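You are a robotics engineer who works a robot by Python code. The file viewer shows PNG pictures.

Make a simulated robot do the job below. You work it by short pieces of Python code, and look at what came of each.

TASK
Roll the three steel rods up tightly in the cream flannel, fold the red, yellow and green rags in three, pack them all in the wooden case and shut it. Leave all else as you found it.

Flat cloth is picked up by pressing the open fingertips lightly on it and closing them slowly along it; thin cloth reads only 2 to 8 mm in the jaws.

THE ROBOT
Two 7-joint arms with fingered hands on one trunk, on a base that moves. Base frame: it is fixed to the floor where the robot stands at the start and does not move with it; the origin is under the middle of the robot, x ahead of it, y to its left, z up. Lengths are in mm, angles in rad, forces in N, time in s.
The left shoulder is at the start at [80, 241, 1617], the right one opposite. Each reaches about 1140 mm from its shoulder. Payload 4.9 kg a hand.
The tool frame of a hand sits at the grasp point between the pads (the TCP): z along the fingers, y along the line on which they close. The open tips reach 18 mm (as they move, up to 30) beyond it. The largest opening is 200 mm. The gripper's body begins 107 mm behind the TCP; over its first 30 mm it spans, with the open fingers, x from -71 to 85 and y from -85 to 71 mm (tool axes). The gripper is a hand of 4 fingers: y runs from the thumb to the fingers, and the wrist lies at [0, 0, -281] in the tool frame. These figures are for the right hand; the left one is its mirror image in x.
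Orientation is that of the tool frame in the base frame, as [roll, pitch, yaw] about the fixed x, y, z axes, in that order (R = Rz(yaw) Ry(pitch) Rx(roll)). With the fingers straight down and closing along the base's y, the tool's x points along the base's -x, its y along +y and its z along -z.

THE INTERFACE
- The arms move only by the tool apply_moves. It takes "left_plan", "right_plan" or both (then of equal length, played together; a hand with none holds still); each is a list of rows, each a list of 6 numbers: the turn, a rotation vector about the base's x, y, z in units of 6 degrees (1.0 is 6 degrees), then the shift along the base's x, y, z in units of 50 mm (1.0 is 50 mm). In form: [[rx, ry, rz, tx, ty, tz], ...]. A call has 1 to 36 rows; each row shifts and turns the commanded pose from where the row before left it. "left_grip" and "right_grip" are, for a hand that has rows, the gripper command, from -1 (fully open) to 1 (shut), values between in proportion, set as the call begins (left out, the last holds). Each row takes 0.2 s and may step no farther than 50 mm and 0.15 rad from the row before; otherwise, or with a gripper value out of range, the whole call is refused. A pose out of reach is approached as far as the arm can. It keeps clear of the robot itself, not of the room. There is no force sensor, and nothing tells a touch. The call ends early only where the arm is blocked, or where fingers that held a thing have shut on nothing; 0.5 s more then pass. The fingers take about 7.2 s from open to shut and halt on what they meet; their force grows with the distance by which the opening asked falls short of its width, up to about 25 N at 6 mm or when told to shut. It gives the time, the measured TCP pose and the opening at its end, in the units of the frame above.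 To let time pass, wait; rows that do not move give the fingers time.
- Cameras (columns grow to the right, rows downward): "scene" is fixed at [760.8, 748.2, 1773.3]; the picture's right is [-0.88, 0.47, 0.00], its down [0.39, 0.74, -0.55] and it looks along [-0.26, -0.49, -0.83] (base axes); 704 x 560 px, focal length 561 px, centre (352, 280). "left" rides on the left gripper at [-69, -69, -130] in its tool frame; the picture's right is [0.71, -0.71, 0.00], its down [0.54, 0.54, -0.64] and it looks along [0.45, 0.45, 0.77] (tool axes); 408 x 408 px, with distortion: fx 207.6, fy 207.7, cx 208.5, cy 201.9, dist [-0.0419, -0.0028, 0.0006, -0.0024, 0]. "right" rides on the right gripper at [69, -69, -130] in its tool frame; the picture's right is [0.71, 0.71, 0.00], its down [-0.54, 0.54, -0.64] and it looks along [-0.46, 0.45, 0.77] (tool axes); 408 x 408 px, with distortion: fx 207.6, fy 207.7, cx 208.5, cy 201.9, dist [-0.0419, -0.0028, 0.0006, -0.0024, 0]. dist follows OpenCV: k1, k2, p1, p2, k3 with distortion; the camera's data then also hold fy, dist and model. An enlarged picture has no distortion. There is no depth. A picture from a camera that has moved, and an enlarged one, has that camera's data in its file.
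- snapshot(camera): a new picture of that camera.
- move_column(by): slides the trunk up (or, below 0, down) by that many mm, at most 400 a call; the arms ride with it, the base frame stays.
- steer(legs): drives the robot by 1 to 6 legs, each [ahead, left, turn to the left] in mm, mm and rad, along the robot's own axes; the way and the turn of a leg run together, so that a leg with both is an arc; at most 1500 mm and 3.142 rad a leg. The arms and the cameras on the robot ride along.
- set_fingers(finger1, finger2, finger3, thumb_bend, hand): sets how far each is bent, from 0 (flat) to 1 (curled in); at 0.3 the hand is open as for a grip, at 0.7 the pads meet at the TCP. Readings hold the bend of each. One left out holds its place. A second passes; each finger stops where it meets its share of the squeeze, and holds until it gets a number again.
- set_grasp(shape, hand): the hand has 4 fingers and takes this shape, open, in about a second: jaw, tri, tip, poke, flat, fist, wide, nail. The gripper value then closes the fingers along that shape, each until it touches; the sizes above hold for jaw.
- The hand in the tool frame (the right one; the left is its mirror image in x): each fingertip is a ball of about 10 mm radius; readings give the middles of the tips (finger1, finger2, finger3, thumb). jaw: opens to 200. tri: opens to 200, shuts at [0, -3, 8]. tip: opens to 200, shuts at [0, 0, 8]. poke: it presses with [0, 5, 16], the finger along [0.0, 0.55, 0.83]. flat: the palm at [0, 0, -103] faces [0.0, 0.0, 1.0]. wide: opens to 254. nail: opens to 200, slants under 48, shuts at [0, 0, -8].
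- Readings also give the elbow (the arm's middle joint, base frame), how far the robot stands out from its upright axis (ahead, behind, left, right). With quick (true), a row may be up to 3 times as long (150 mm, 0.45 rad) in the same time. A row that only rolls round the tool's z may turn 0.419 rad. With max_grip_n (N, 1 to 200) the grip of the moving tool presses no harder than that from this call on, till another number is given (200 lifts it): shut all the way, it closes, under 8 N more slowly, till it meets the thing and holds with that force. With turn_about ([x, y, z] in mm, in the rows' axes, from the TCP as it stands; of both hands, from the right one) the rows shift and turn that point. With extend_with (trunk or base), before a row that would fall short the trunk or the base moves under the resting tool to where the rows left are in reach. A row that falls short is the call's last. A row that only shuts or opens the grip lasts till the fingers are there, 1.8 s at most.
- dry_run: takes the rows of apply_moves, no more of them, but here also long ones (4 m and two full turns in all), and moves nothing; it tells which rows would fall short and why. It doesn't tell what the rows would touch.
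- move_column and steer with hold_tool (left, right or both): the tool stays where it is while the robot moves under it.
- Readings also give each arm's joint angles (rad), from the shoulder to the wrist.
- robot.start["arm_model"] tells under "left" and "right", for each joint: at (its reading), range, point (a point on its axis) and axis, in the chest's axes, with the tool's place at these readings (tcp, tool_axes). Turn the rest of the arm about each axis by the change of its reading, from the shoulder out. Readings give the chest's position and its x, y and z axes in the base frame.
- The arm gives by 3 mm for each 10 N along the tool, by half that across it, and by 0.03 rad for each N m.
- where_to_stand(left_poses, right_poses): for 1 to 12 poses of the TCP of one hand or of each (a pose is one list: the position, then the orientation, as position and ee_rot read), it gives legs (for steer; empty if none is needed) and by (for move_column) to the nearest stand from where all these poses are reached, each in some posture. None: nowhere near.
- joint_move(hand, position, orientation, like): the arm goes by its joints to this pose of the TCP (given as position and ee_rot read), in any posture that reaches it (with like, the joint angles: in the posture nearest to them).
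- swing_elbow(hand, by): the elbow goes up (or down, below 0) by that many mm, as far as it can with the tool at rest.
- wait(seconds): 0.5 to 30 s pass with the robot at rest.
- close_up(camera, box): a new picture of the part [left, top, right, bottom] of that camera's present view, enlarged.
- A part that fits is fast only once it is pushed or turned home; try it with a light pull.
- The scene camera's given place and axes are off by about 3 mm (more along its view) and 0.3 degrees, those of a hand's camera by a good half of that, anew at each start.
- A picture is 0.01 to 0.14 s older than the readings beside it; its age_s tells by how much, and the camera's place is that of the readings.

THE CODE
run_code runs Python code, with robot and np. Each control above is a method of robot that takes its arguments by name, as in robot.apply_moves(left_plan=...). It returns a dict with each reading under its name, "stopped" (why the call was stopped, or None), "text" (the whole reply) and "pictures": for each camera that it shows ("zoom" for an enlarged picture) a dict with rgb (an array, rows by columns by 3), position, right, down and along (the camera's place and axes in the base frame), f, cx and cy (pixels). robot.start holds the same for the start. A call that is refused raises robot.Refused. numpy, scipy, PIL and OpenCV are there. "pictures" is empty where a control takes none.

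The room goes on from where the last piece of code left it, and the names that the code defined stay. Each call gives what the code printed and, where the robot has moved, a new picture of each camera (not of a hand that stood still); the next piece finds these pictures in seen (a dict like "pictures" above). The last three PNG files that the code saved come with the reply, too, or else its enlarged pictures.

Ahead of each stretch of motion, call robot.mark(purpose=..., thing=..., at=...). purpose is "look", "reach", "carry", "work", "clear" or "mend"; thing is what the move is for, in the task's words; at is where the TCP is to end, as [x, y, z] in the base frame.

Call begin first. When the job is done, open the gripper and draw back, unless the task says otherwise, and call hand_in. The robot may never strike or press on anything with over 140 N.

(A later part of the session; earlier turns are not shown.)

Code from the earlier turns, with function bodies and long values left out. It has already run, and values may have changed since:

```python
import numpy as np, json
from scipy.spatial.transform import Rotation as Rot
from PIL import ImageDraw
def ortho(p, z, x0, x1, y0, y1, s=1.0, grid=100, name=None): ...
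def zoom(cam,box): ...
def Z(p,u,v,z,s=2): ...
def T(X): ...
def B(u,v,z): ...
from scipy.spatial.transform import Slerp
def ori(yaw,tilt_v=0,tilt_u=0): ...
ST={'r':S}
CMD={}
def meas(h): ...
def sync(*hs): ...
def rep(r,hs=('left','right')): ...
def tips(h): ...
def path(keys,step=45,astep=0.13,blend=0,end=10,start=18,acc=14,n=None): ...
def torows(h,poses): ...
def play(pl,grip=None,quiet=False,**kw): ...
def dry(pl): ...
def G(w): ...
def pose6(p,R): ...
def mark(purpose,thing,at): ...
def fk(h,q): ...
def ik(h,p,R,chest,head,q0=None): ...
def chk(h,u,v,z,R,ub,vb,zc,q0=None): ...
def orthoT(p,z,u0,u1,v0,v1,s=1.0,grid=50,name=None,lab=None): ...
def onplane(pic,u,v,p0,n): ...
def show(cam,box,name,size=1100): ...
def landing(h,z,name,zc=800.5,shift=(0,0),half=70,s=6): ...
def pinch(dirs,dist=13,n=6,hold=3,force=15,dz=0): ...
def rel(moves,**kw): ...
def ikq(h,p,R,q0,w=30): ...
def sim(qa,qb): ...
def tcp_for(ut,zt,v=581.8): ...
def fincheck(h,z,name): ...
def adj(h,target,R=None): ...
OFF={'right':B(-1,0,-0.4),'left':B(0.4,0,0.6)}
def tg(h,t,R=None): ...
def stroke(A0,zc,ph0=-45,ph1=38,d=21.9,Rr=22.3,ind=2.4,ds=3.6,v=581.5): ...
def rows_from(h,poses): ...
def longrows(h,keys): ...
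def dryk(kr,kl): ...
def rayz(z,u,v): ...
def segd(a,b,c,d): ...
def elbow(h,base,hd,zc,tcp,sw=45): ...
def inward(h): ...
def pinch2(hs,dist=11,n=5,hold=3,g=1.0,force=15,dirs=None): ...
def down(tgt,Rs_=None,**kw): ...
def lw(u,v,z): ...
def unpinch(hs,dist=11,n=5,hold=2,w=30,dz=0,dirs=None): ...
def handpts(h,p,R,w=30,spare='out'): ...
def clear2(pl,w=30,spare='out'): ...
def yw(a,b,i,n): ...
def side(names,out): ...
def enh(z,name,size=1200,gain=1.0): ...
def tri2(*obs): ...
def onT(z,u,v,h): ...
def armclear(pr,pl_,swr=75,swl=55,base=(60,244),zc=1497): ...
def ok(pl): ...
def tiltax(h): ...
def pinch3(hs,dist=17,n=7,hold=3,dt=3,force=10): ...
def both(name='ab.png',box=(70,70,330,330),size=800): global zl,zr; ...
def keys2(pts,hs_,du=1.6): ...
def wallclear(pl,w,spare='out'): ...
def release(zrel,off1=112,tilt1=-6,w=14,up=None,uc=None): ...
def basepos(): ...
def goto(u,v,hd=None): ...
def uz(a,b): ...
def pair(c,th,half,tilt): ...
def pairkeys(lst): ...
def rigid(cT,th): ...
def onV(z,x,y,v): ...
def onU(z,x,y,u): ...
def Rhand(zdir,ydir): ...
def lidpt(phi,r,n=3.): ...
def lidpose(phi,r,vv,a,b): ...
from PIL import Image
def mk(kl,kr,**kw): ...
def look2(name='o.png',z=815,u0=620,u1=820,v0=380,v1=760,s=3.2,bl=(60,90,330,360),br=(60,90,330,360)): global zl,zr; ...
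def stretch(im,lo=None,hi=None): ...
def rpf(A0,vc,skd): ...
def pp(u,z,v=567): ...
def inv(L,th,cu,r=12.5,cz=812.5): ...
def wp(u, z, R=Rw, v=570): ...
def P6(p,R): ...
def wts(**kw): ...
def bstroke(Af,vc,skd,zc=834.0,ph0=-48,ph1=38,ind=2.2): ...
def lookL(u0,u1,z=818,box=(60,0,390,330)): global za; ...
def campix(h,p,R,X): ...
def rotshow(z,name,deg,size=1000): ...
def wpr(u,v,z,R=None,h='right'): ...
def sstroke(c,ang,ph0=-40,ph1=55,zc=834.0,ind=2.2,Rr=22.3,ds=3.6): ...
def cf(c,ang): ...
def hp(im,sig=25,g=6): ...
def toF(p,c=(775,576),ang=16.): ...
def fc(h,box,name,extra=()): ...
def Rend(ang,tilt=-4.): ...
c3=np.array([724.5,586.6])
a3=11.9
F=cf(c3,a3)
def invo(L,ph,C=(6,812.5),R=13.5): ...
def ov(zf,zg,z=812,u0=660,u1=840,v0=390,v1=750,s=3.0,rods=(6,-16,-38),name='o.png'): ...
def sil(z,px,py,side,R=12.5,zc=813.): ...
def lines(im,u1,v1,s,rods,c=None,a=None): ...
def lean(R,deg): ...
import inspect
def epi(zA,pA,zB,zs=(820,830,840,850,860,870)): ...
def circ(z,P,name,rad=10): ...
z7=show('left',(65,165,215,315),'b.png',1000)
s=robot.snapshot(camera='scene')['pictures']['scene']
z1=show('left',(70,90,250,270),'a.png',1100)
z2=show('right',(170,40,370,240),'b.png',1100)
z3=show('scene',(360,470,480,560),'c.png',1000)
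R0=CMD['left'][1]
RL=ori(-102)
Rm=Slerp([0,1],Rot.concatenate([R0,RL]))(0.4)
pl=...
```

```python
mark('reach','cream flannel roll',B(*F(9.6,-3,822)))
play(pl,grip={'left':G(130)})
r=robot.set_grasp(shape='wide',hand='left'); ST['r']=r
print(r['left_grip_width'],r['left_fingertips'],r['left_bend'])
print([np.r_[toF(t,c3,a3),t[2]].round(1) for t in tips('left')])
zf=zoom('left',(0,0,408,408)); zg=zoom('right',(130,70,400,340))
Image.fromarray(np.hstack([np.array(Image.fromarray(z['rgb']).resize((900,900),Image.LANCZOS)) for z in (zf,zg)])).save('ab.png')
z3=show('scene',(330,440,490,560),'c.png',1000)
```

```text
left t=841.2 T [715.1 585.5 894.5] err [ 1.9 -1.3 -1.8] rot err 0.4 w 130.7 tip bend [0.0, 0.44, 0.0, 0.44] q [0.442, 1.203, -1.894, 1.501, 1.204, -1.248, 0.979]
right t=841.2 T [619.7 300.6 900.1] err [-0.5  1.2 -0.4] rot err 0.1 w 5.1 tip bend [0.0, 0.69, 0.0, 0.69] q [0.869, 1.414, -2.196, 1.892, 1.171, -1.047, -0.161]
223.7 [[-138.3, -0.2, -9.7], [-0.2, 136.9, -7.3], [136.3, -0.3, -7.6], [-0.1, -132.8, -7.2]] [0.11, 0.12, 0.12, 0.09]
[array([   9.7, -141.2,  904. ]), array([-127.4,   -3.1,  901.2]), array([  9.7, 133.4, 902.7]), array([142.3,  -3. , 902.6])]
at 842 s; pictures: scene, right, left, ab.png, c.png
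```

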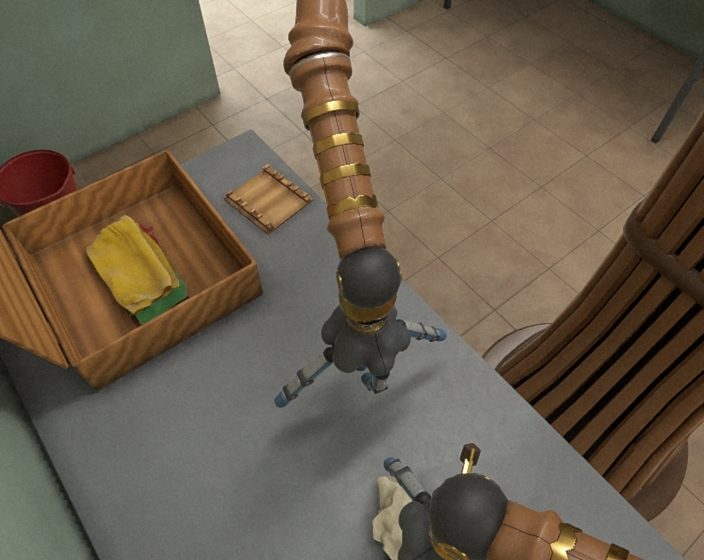

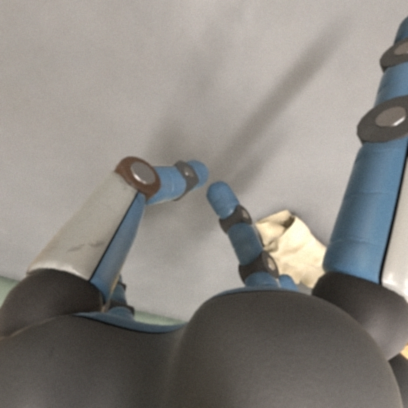

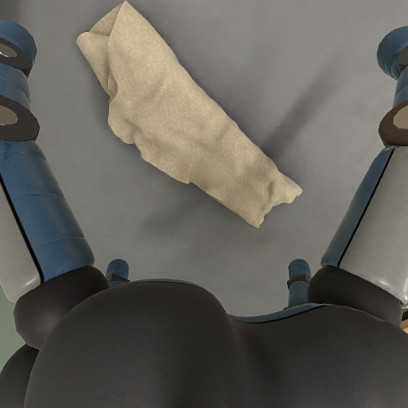

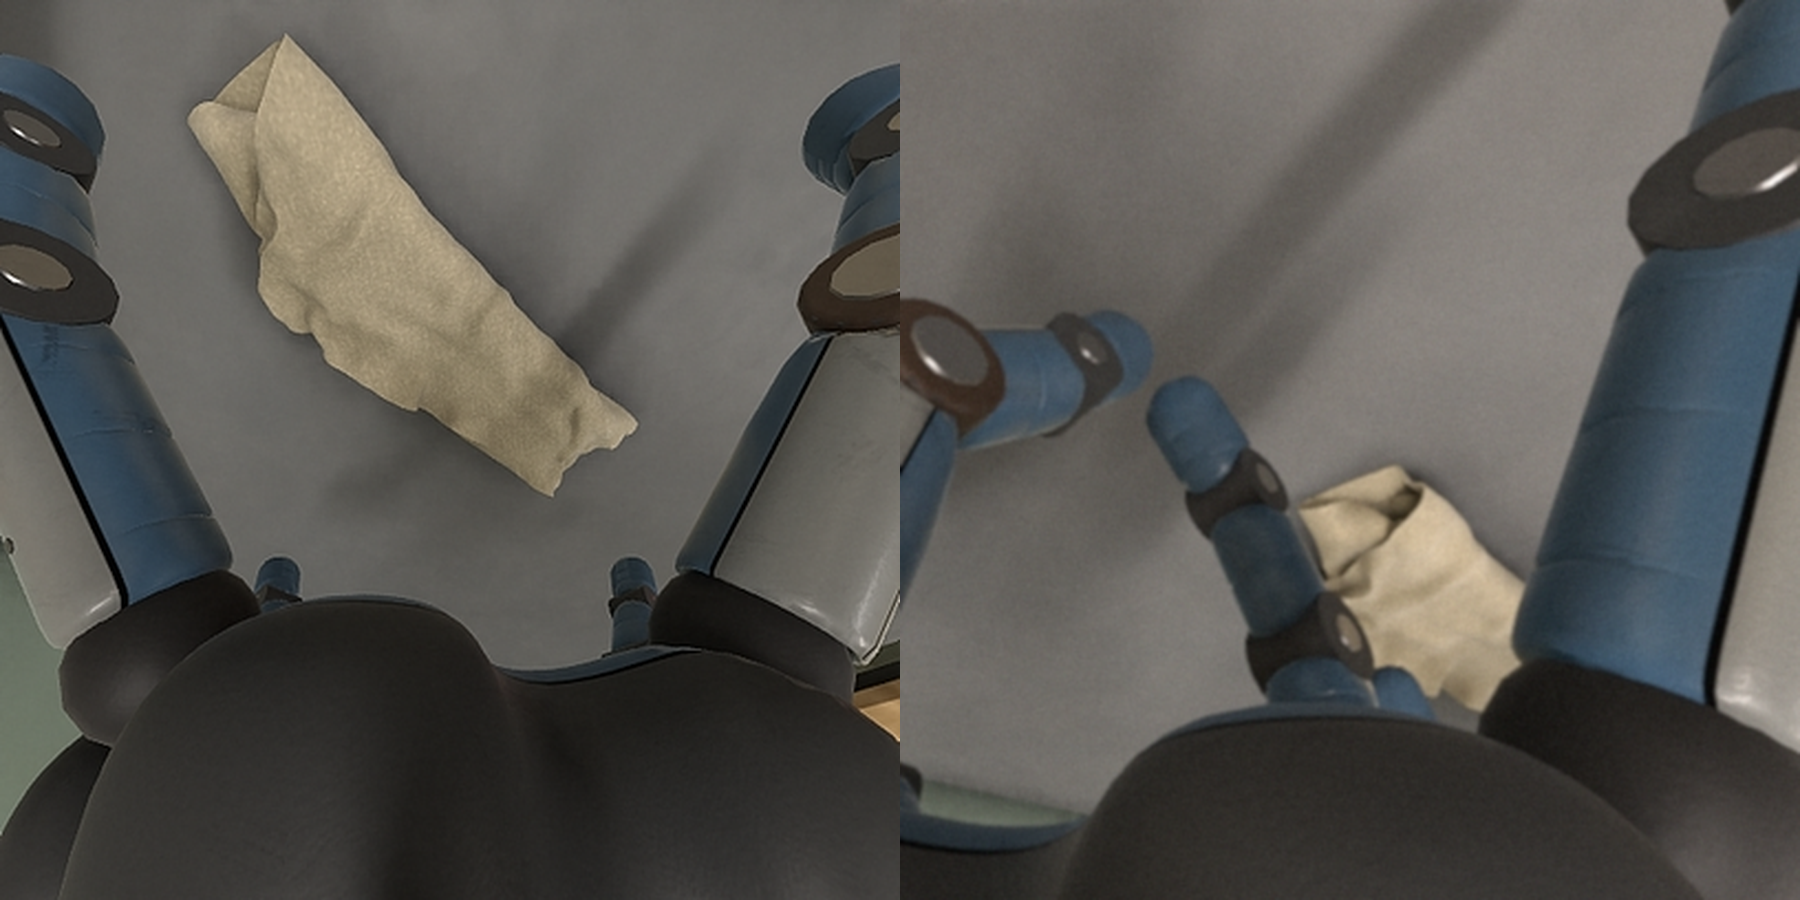

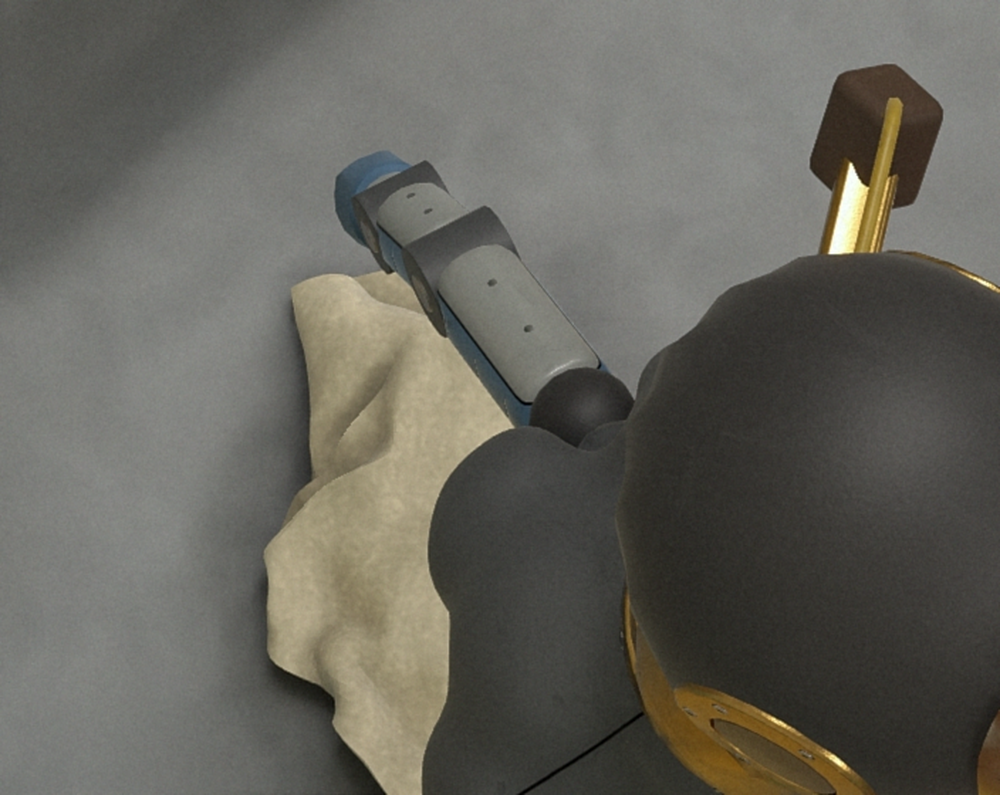

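```python
z1=show('left',(70,0,310,240),'a.png',1200)
z8=show('left',(210,135,310,235),'b.png',900)
im=orthoT(z1,823,630,800,410,760,s=3.6,grid=20); dr=ImageDraw.Draw(im)
for n in (31.5,9.6,-12.3):
    p=F(n,97,0);q=F(n,-103,0); dr.line([((760-p[1])*3.6,(800-p[0])*3.6),((760-q[1])*3.6,(800-q[0])*3.6)],fill=(255,0,0))
im.save('o.png')
```

```text
at 842 s; pictures: a.png, b.png, o.png
```

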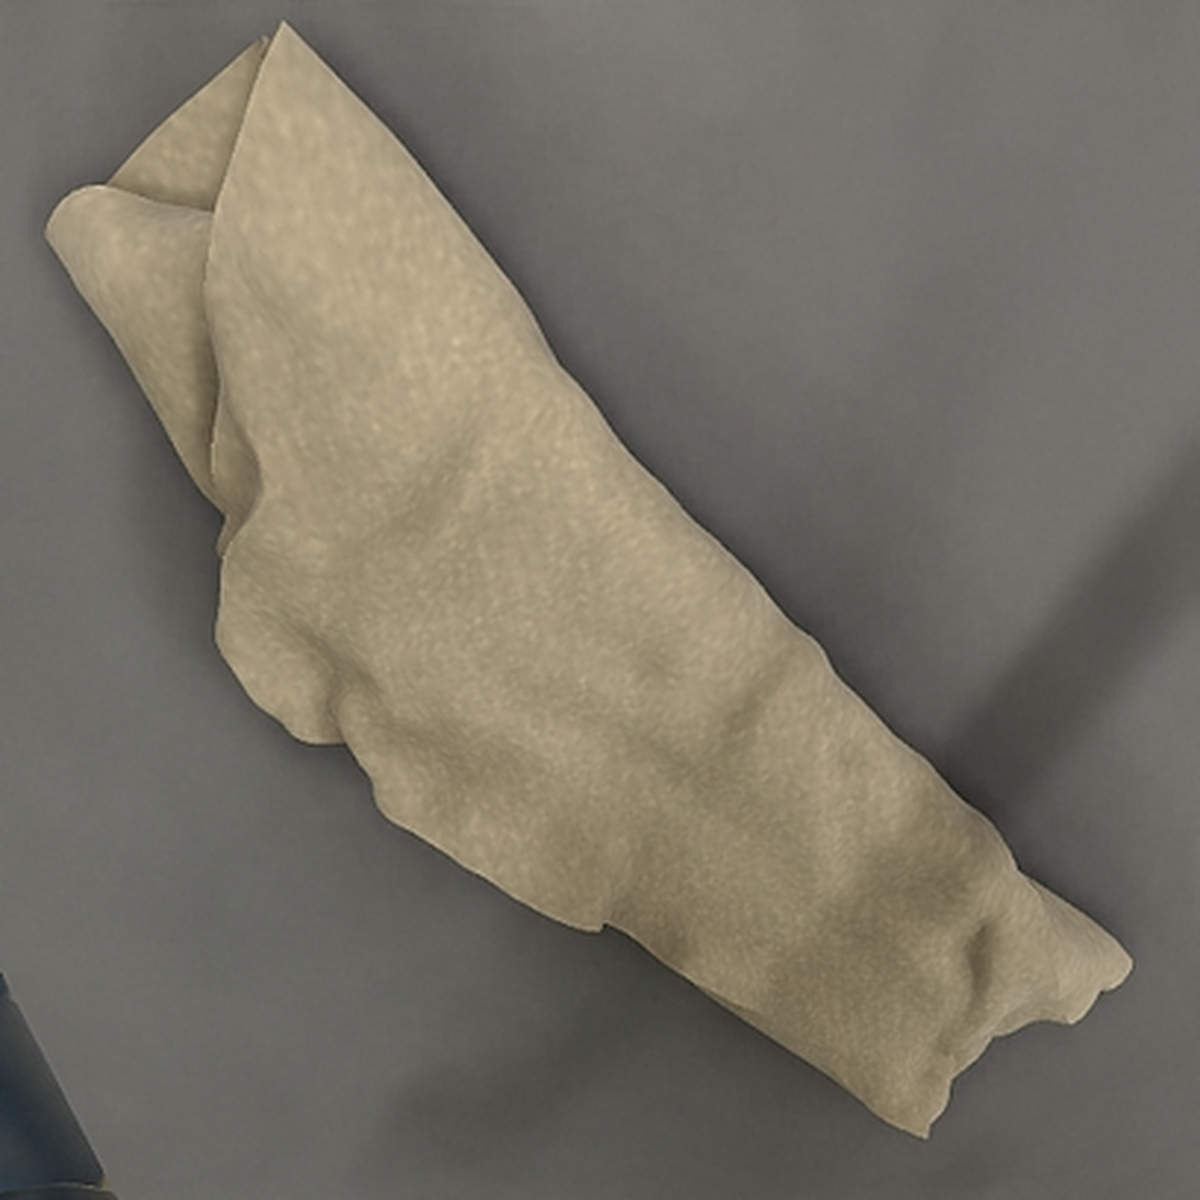

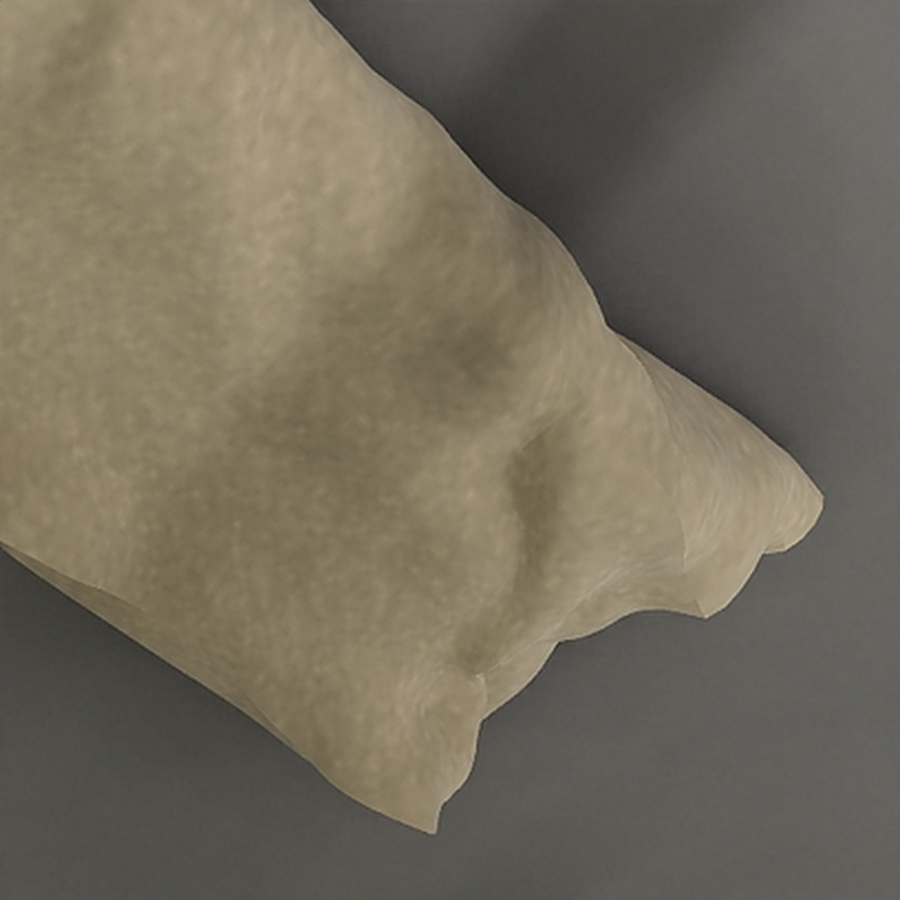

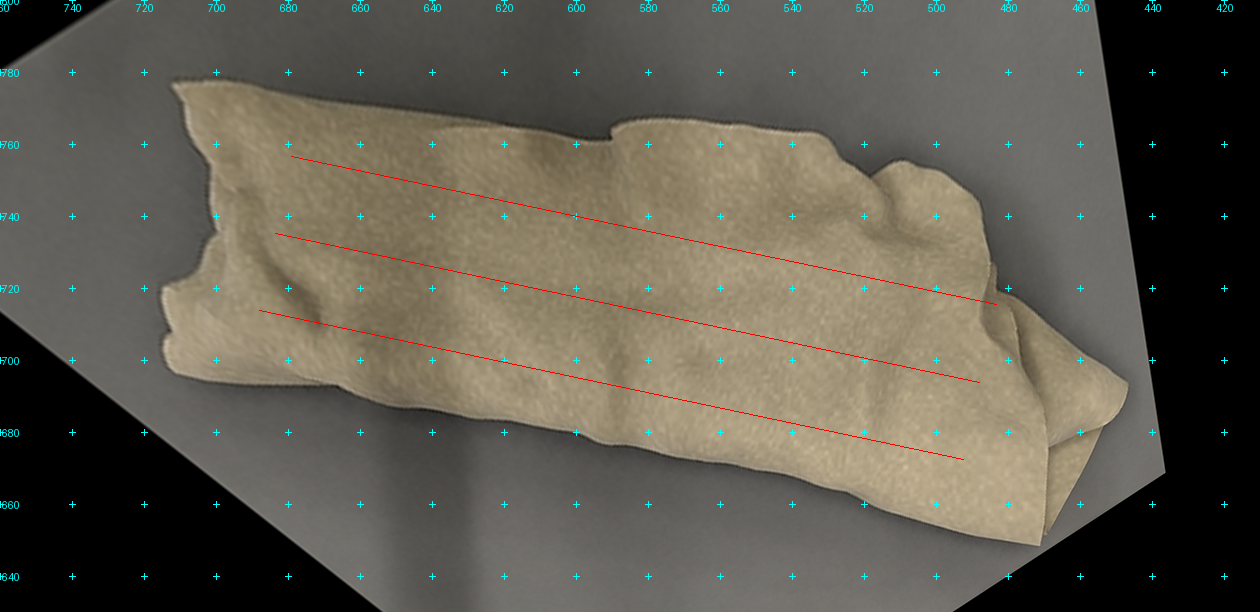

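```python
print([sil(z1,*p,1) for p in [(450,205),(525,300),(560,365),(625,445),(690,515),(750,568),(800,625),(835,672),(900,740),(960,798),(1020,868)]])
print([sil(z1,*p,-1) for p in [(215,500),(220,640),(380,810),(600,930),(610,925),(700,988),(860,1095)]])
for nm,p,zs in [('dimple',(980,945),(815,823)),('left edge',(1000,1038),(803,812,823)),('right far end',(213,470),(812,823)),('right outer edge',(208,290),(812,823))]:
    print(nm,[toF(onT(z1,*p,zz),c3,a3) for zz in zs])
import linecache
ks=sorted([k for k in linecache.cache if k.startswith('code')],key=lambda k:int(k[4:]) if k[4:].isdigit() else 0)
print(ks[-30:])
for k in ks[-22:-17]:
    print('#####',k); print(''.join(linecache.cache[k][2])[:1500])
```

```text
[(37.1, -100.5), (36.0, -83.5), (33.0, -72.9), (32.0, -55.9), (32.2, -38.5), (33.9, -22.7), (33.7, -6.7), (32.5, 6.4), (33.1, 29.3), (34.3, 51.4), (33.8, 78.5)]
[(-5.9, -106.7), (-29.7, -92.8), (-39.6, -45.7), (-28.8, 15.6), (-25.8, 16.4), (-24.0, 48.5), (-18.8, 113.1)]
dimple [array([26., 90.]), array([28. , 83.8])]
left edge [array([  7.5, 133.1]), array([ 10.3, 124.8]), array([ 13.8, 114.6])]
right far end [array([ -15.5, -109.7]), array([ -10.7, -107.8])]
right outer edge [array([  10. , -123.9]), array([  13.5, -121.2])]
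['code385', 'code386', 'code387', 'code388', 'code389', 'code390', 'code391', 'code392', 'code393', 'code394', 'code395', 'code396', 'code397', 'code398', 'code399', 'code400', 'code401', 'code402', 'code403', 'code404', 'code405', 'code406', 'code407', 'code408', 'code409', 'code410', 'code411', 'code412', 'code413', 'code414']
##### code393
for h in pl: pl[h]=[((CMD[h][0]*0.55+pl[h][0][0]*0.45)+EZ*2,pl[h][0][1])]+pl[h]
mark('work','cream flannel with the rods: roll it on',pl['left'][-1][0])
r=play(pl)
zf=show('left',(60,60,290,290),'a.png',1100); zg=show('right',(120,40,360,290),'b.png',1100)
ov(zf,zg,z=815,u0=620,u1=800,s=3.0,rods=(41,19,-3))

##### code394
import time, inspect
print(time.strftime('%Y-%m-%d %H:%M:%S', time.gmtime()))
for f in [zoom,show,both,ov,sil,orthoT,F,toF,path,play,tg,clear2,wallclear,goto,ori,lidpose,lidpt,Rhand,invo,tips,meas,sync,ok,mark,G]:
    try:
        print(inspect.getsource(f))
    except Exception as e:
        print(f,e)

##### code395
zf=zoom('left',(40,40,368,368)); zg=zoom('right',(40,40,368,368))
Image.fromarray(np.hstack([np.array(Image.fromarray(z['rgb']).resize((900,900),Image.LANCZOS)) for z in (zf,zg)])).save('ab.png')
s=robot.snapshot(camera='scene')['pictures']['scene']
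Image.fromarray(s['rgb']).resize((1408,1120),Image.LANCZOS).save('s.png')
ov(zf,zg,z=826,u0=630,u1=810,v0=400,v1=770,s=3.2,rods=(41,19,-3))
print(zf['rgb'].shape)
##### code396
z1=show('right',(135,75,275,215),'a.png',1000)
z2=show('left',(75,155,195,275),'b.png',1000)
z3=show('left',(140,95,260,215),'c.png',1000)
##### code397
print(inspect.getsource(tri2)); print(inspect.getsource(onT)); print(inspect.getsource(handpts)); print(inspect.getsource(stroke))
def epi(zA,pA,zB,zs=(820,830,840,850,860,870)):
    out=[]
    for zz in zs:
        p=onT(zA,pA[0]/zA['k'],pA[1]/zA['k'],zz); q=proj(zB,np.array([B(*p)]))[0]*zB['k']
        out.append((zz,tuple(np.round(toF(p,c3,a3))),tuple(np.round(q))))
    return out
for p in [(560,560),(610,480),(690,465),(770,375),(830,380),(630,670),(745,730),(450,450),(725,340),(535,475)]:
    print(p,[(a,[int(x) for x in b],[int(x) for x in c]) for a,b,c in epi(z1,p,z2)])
at 842 s; pictures: none, as the robot has not moved
```

```python
OFF['left']=meas('left')[0]-CMD['left'][0]
GW=lambda w: float(np.clip(1-w/127.,-1,1))
pl=path({'left':[tg('left',F(9.5,-3.5,823))]},step=20,start=10,end=4,acc=6)
print(len(pl['left']),ok(pl))
play(pl,grip={'left':GW(230)},max_grip_n=200)
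print(ST['r']['left_fingertips']); print([np.r_[toF(t,c3,a3),t[2]].round(1) for t in tips('left')])
zf=show('left',(0,0,408,408),'a.png',1200); zg=show('right',(225,170,345,290),'b.png',900)
z3=show('scene',(330,440,490,560),'c.png',1000)
```

```text
6 True
left t=843.8 T [714.1 585.6 822.8] err [ 1.  -0.6 -1.8] rot err 0.1 w 230.8 wide bend [0.21, 0.21, 0.2, 0.0] q [0.403, 1.11, -1.927, 1.36, 1.154, -1.159, 0.927]
[[-124.0, -0.4, -1.1], [0.4, 124.0, -2.3], [124.6, -0.7, -1.8], [0.3, -124.6, -2.2]]
[array([  10.4, -127.1,  823.9]), array([-114. ,   -2.7,  824.9]), array([ 10.6, 121.5, 824.6]), array([134.6,  -2.8, 825.2])]
at 844 s; pictures: scene, left, a.png, b.png, c.png
```

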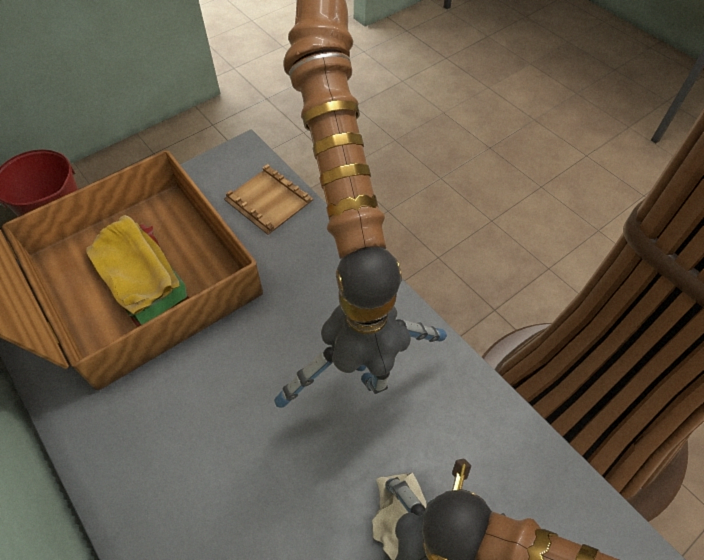

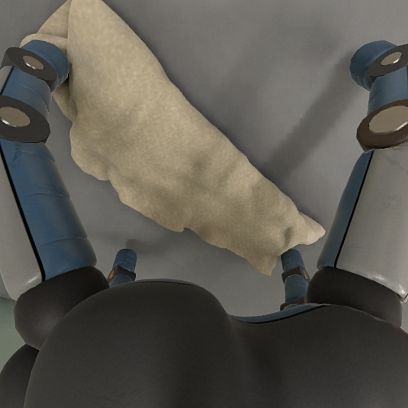

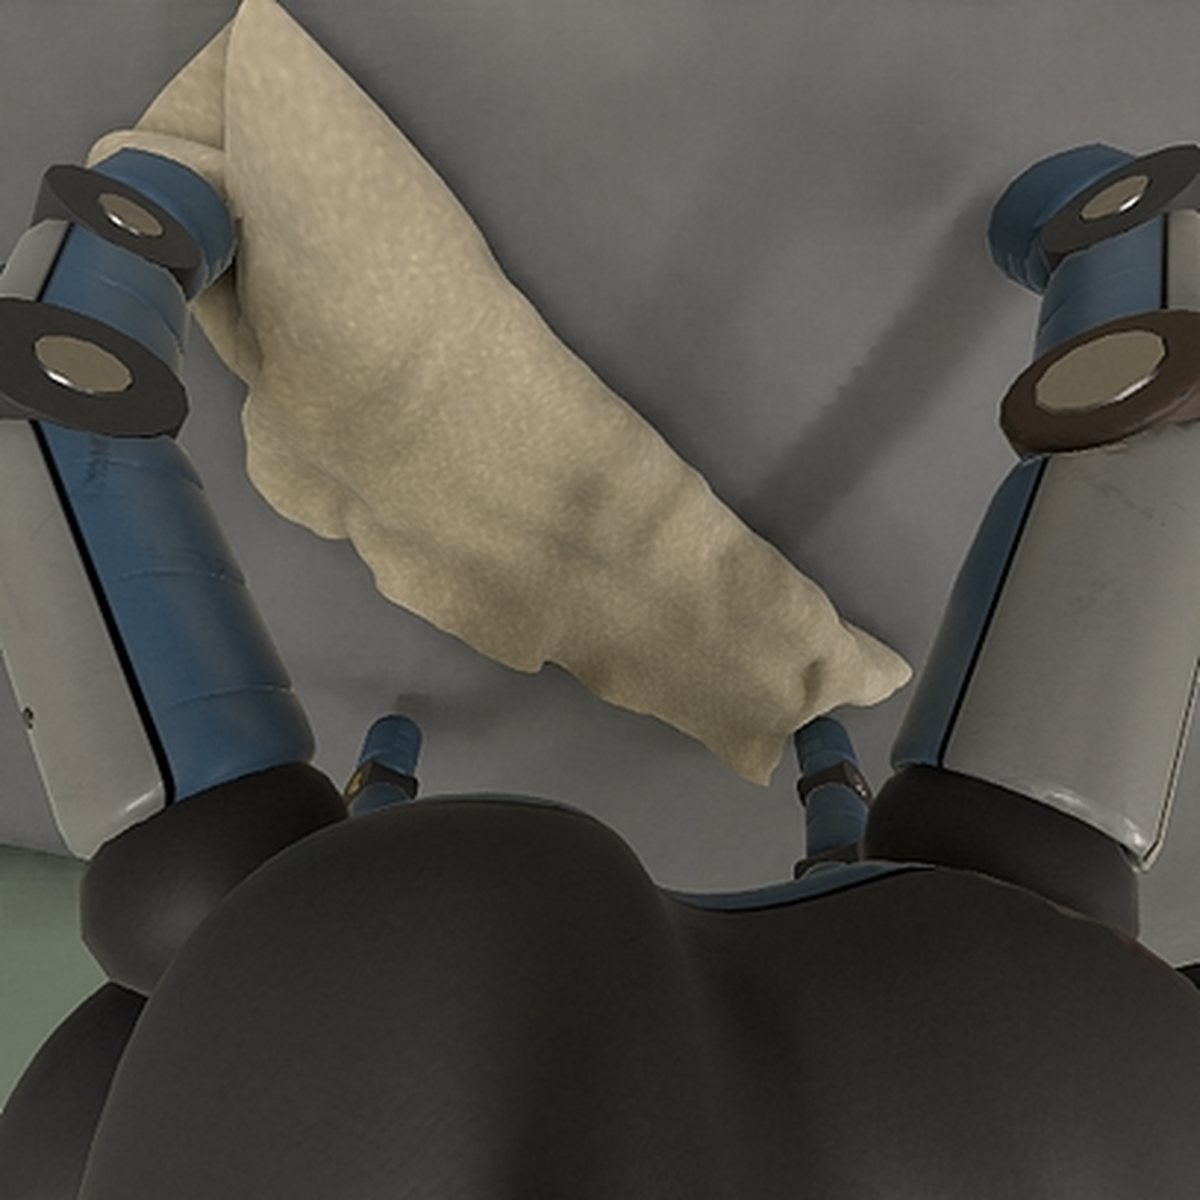

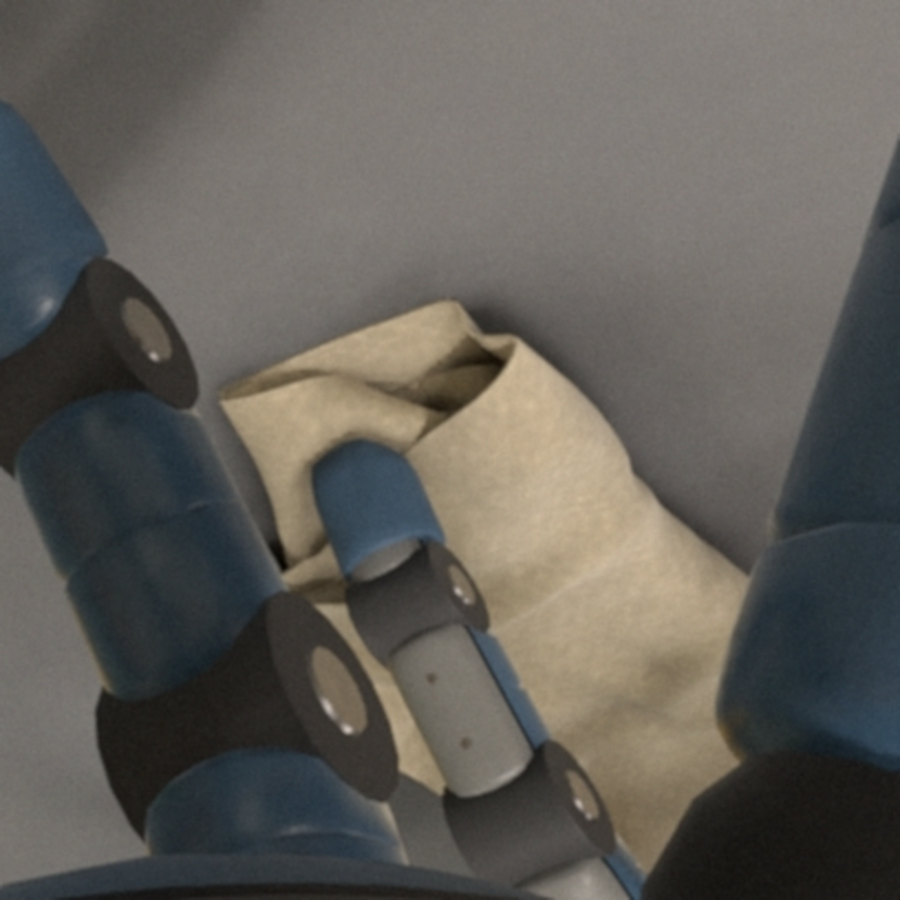

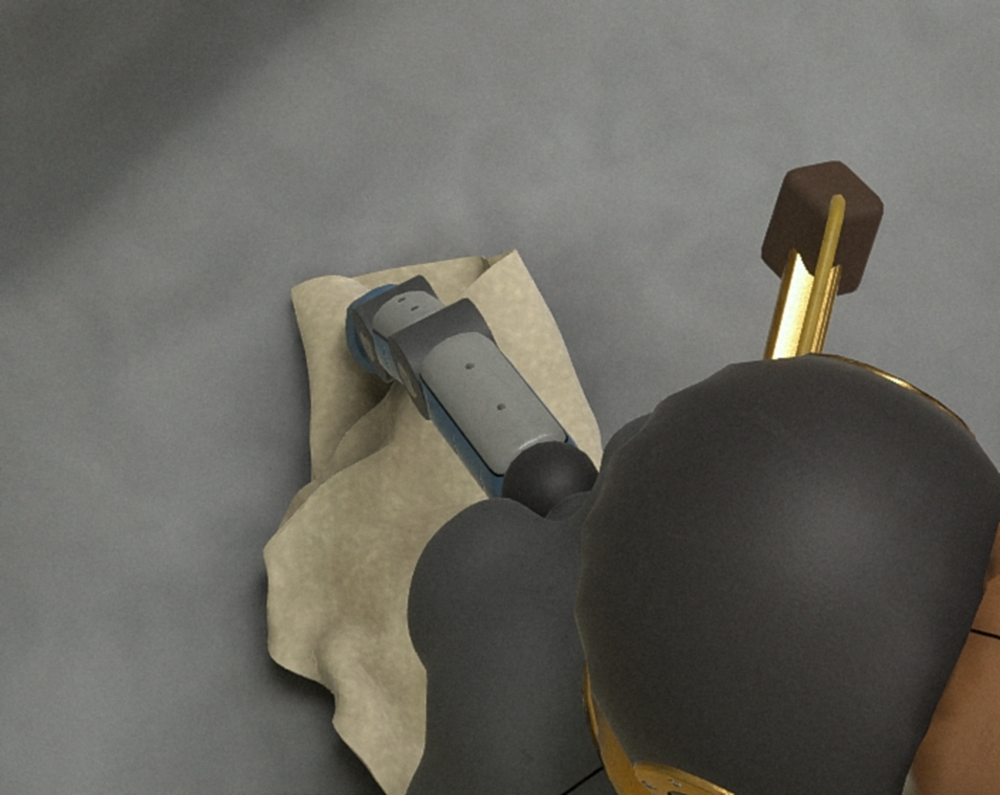

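```python
OFF['left']=meas('left')[0]-CMD['left'][0]
p=tg('left',F(9.6,-3.5,820.3))
pl=path({'left':[p]},n=3)
play(pl,grip={'left':GW(209)})
print(ST['r']['left_fingertips']); print([np.r_[toF(t,c3,a3),t[2]].round(1) for t in tips('left')])
zf=show('left',(0,0,408,408),'a.png',1200); zg=show('right',(225,170,345,290),'b.png',900)
```

```text
left t=846.0 T [714.9 585.  820.6] err [ 1.5 -0.8 -1.5] rot err 0.1 w 208.9 wide bend [0.27, 0.28, 0.27, 0.27] q [0.4, 1.107, -1.927, 1.353, 1.152, -1.157, 0.923]
[[-114.5, -0.4, 4.7], [-0.5, 113.1, 6.5], [114.0, -0.5, 5.6], [0.6, -114.2, 5.5]]
[array([   9.5, -118.1,  815.9]), array([-104. ,   -4.1,  813.9]), array([  9.5, 110.4, 815. ]), array([123.3,  -2.9, 815.3])]
at 846 s; pictures: scene, left, a.png, b.png
```

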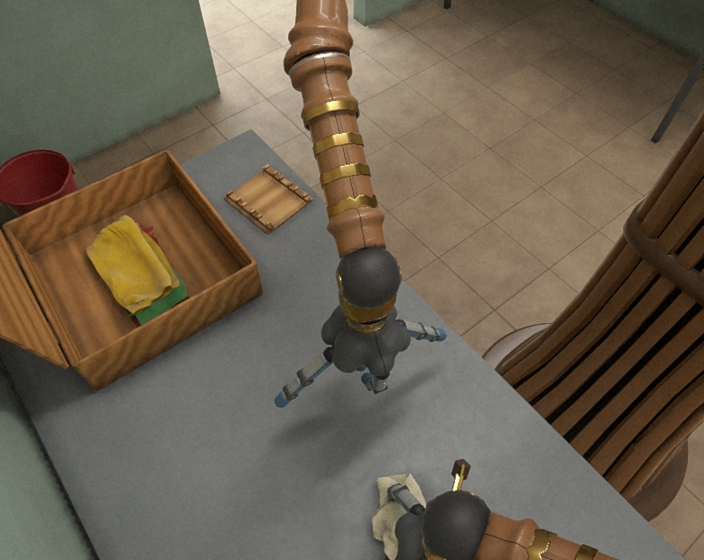

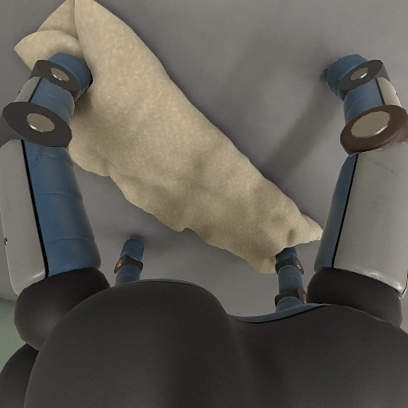

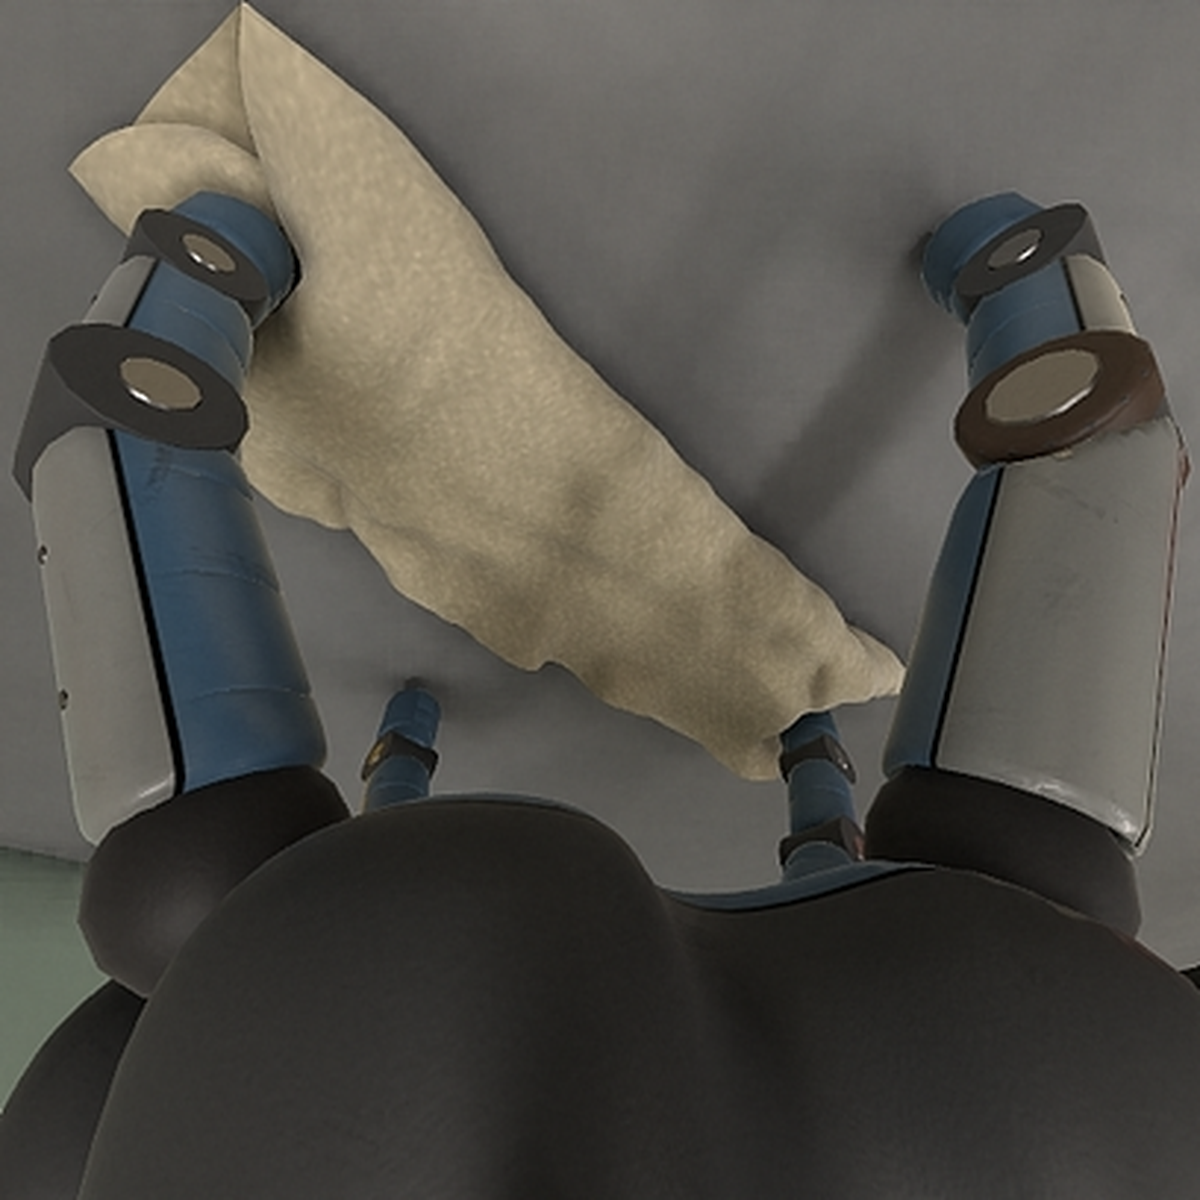

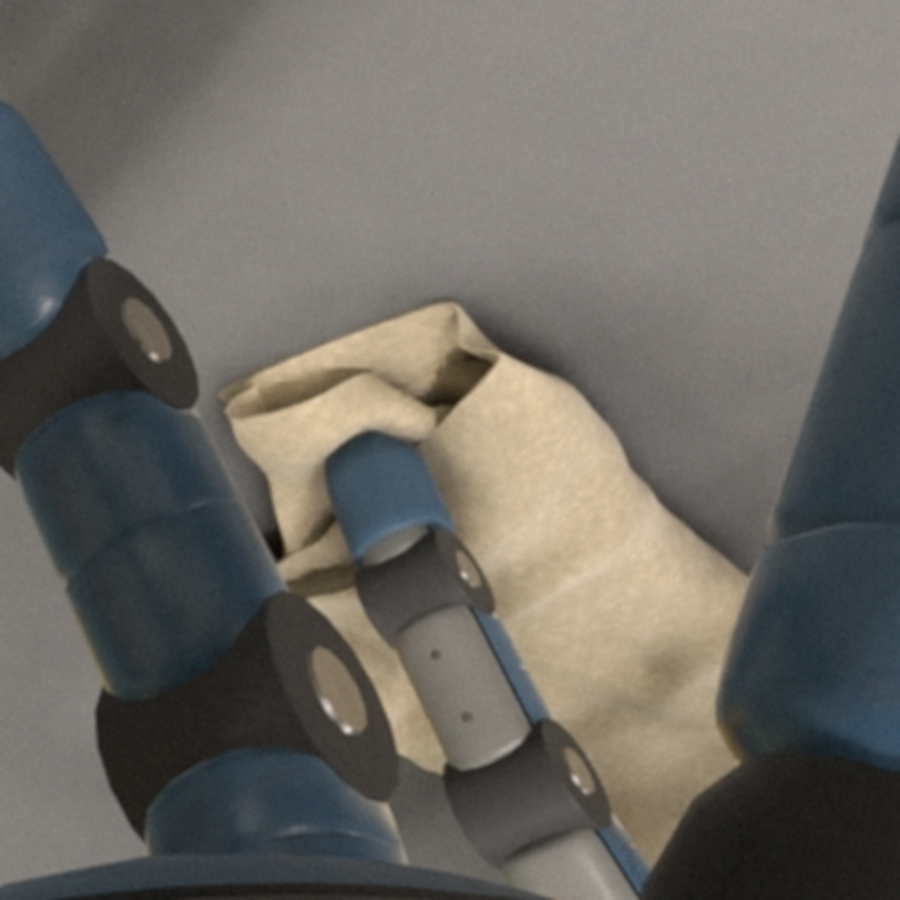

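```python
play({'left':[CMD['left']]*1},grip={'left':GW(150)})
print(ST['r']['left_fingertips']); print([np.r_[toF(t,c3,a3),t[2]].round(1) for t in tips('left')])
print(ST['r']['text'][:600])
zf=show('left',(0,0,408,408),'a.png',1200); zg=show('right',(225,170,345,290),'b.png',900)
```

```text
left t=851.5 T [714.9 584.9 820.2] err [ 1.5 -0.9 -1.9] rot err 0.1 w 167.2 wide bend [0.31, 0.4, 0.31, 0.37] q [0.4, 1.107, -1.927, 1.351, 1.152, -1.155, 0.923]
[[-107.7, -0.2, 2.9], [-0.1, 85.2, 7.5], [109.0, 0.1, 3.5], [0.9, -84.0, 7.5]]
[array([   9.3, -111.4,  817.3]), array([-76.1,  -3.8, 812.6]), array([  8.9, 105.3, 816.7]), array([ 93.1,  -2.8, 812.8])]
t: 851.5
left_position: [603.4, 699.3, 820.2]
left_ee_rot: [-3.14, 0.0, 1.536]
left_grip_width: 167.2
left_shape: wide
left_bend: [0.31, 0.4, 0.31, 0.37]
left_fingertips: [[-107.7, -0.2, 2.9], [-0.1, 85.2, 7.5], [109.0, 0.1, 3.5], [0.9, -84.0, 7.5]]
left_joint angles: [0.4, 1.107, -1.927, 1.351, 1.152, -1.155, 0.923]
left_elbow: [353.0, 981.0, 1285.0]
right_position: [558.6, 402.7, 900.1]
right_ee_rot: [-3.142, 0.0, 3.082]
right_grip_width: 5.1
right_shape: tip
right_bend: [0.0, 0.69, 0.0, 0.69]
right_fingertips: [[143.8, -0.1, -11.2], [-0.1, 11.9, 8.8], [-145.3, -0.7, -13.0], [-0.4, -13.0, 8.
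at 852 s; pictures: scene, left, a.png, b.png
```

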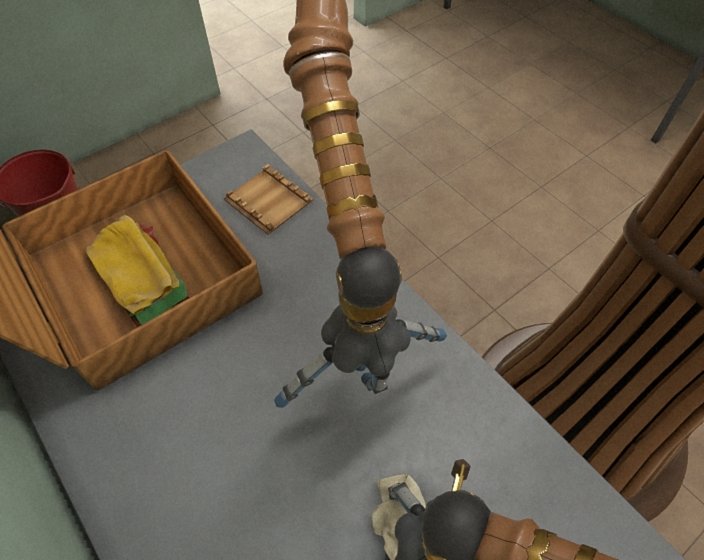

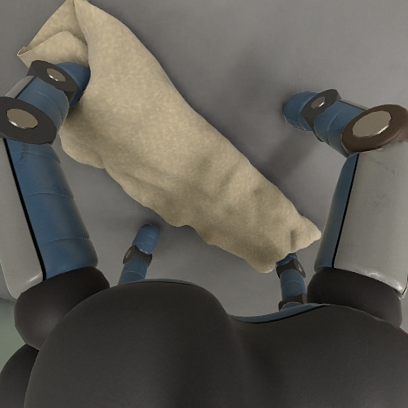

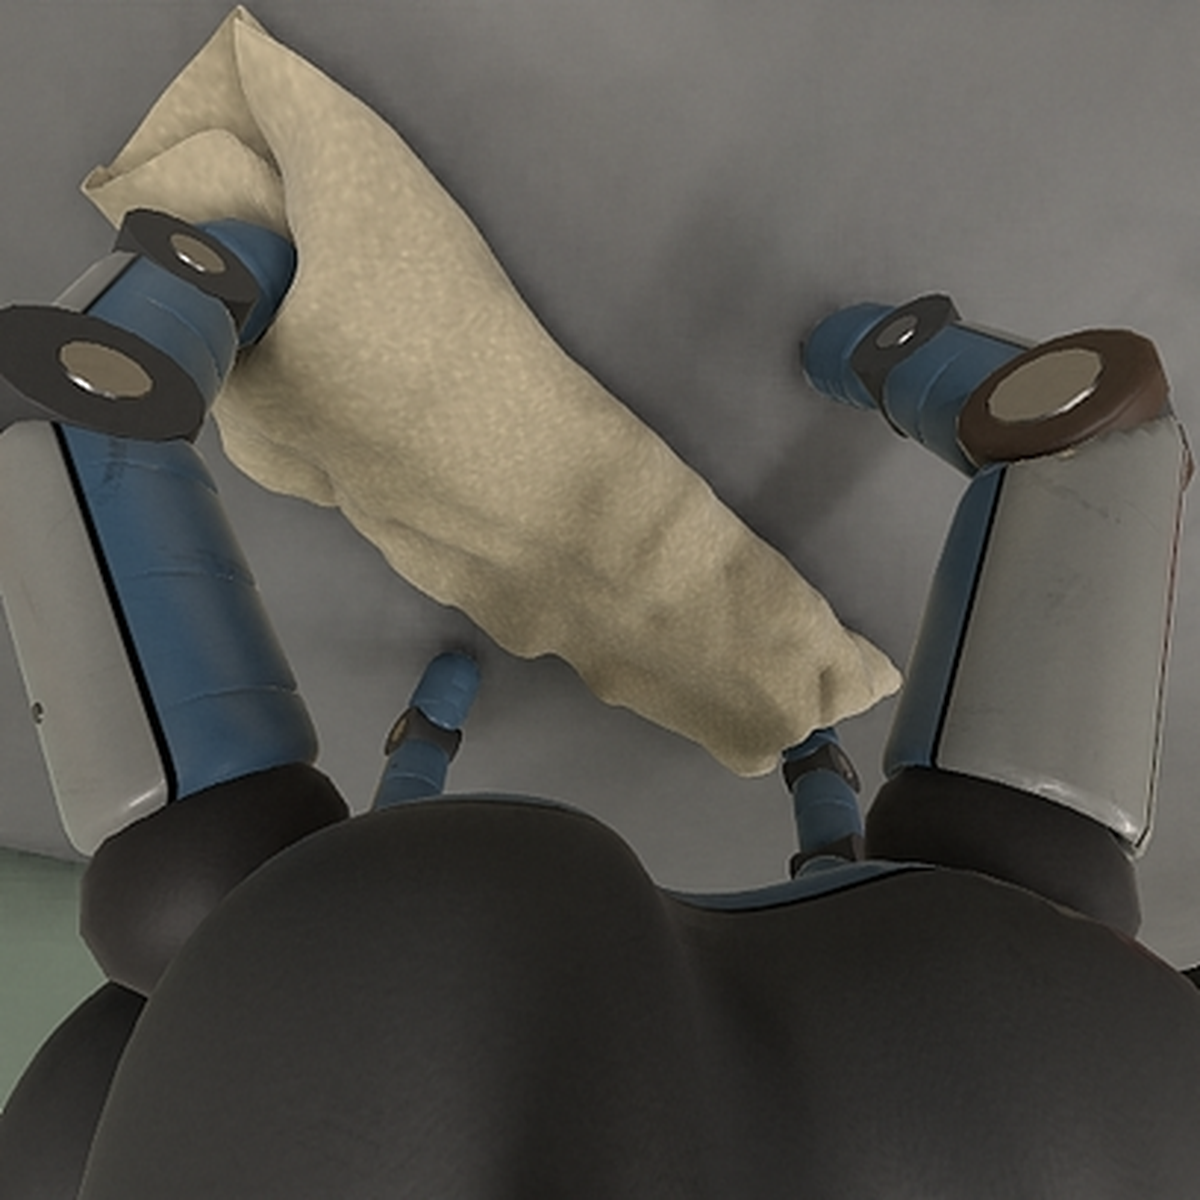

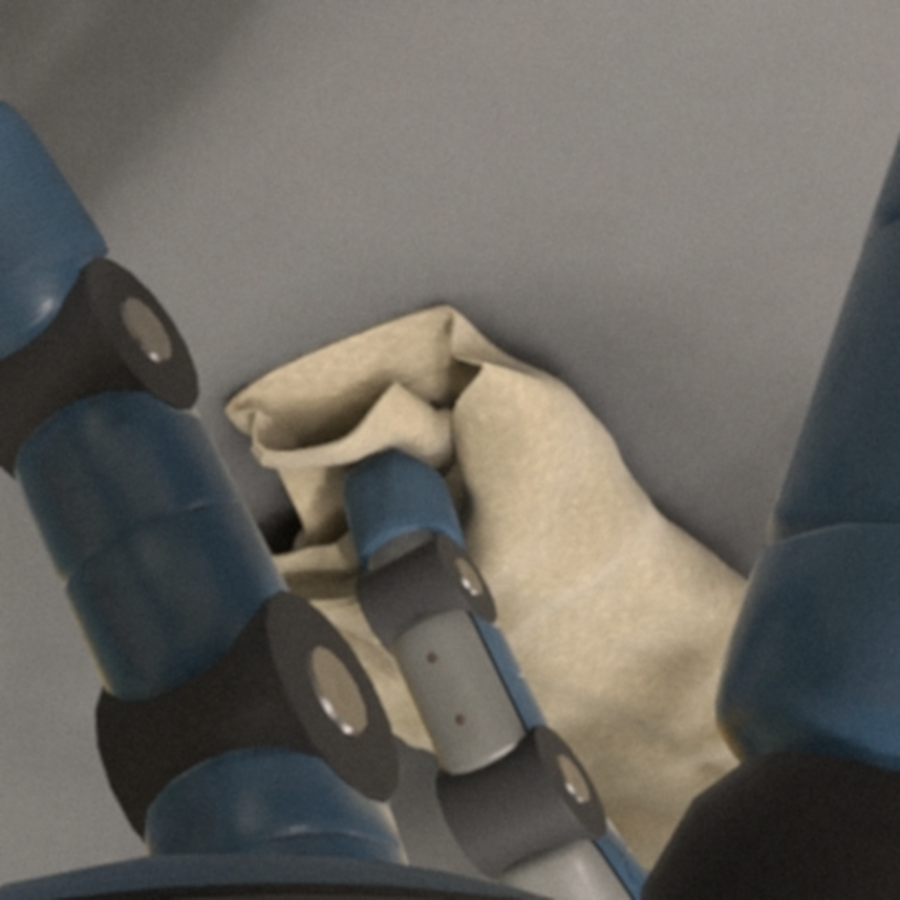

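```python
play({'left':[CMD['left']]*1},grip={'left':1})
print(ST['r']['left_fingertips']); print([np.r_[toF(t,c3,a3),t[2]].round(1) for t in tips('left')])
zf=show('left',(0,0,408,408),'a.png',1200); zg=show('right',(225,170,345,290),'b.png',900)
```

```text
left t=859.1 T [716.1 585.6 827.5] err [ 2.8 -0.2  5.4] rot err 0.6 w 80.8 wide bend [0.59, 0.73, 0.53, 0.5] q [0.398, 1.114, -1.922, 1.356, 1.155, -1.169, 0.93]
[[-40.8, 0.7, 3.1], [-8.4, 5.0, 0.7], [54.0, -4.9, 4.4], [0.0, -54.5, 4.8]]
[array([  7.1, -43.5, 824.1]), array([  3. , -11.1, 826.7]), array([ 13.2,  51.3, 823.5]), array([ 62.5,  -3. , 822.8])]
at 860 s; pictures: scene, left, a.png, b.png
```

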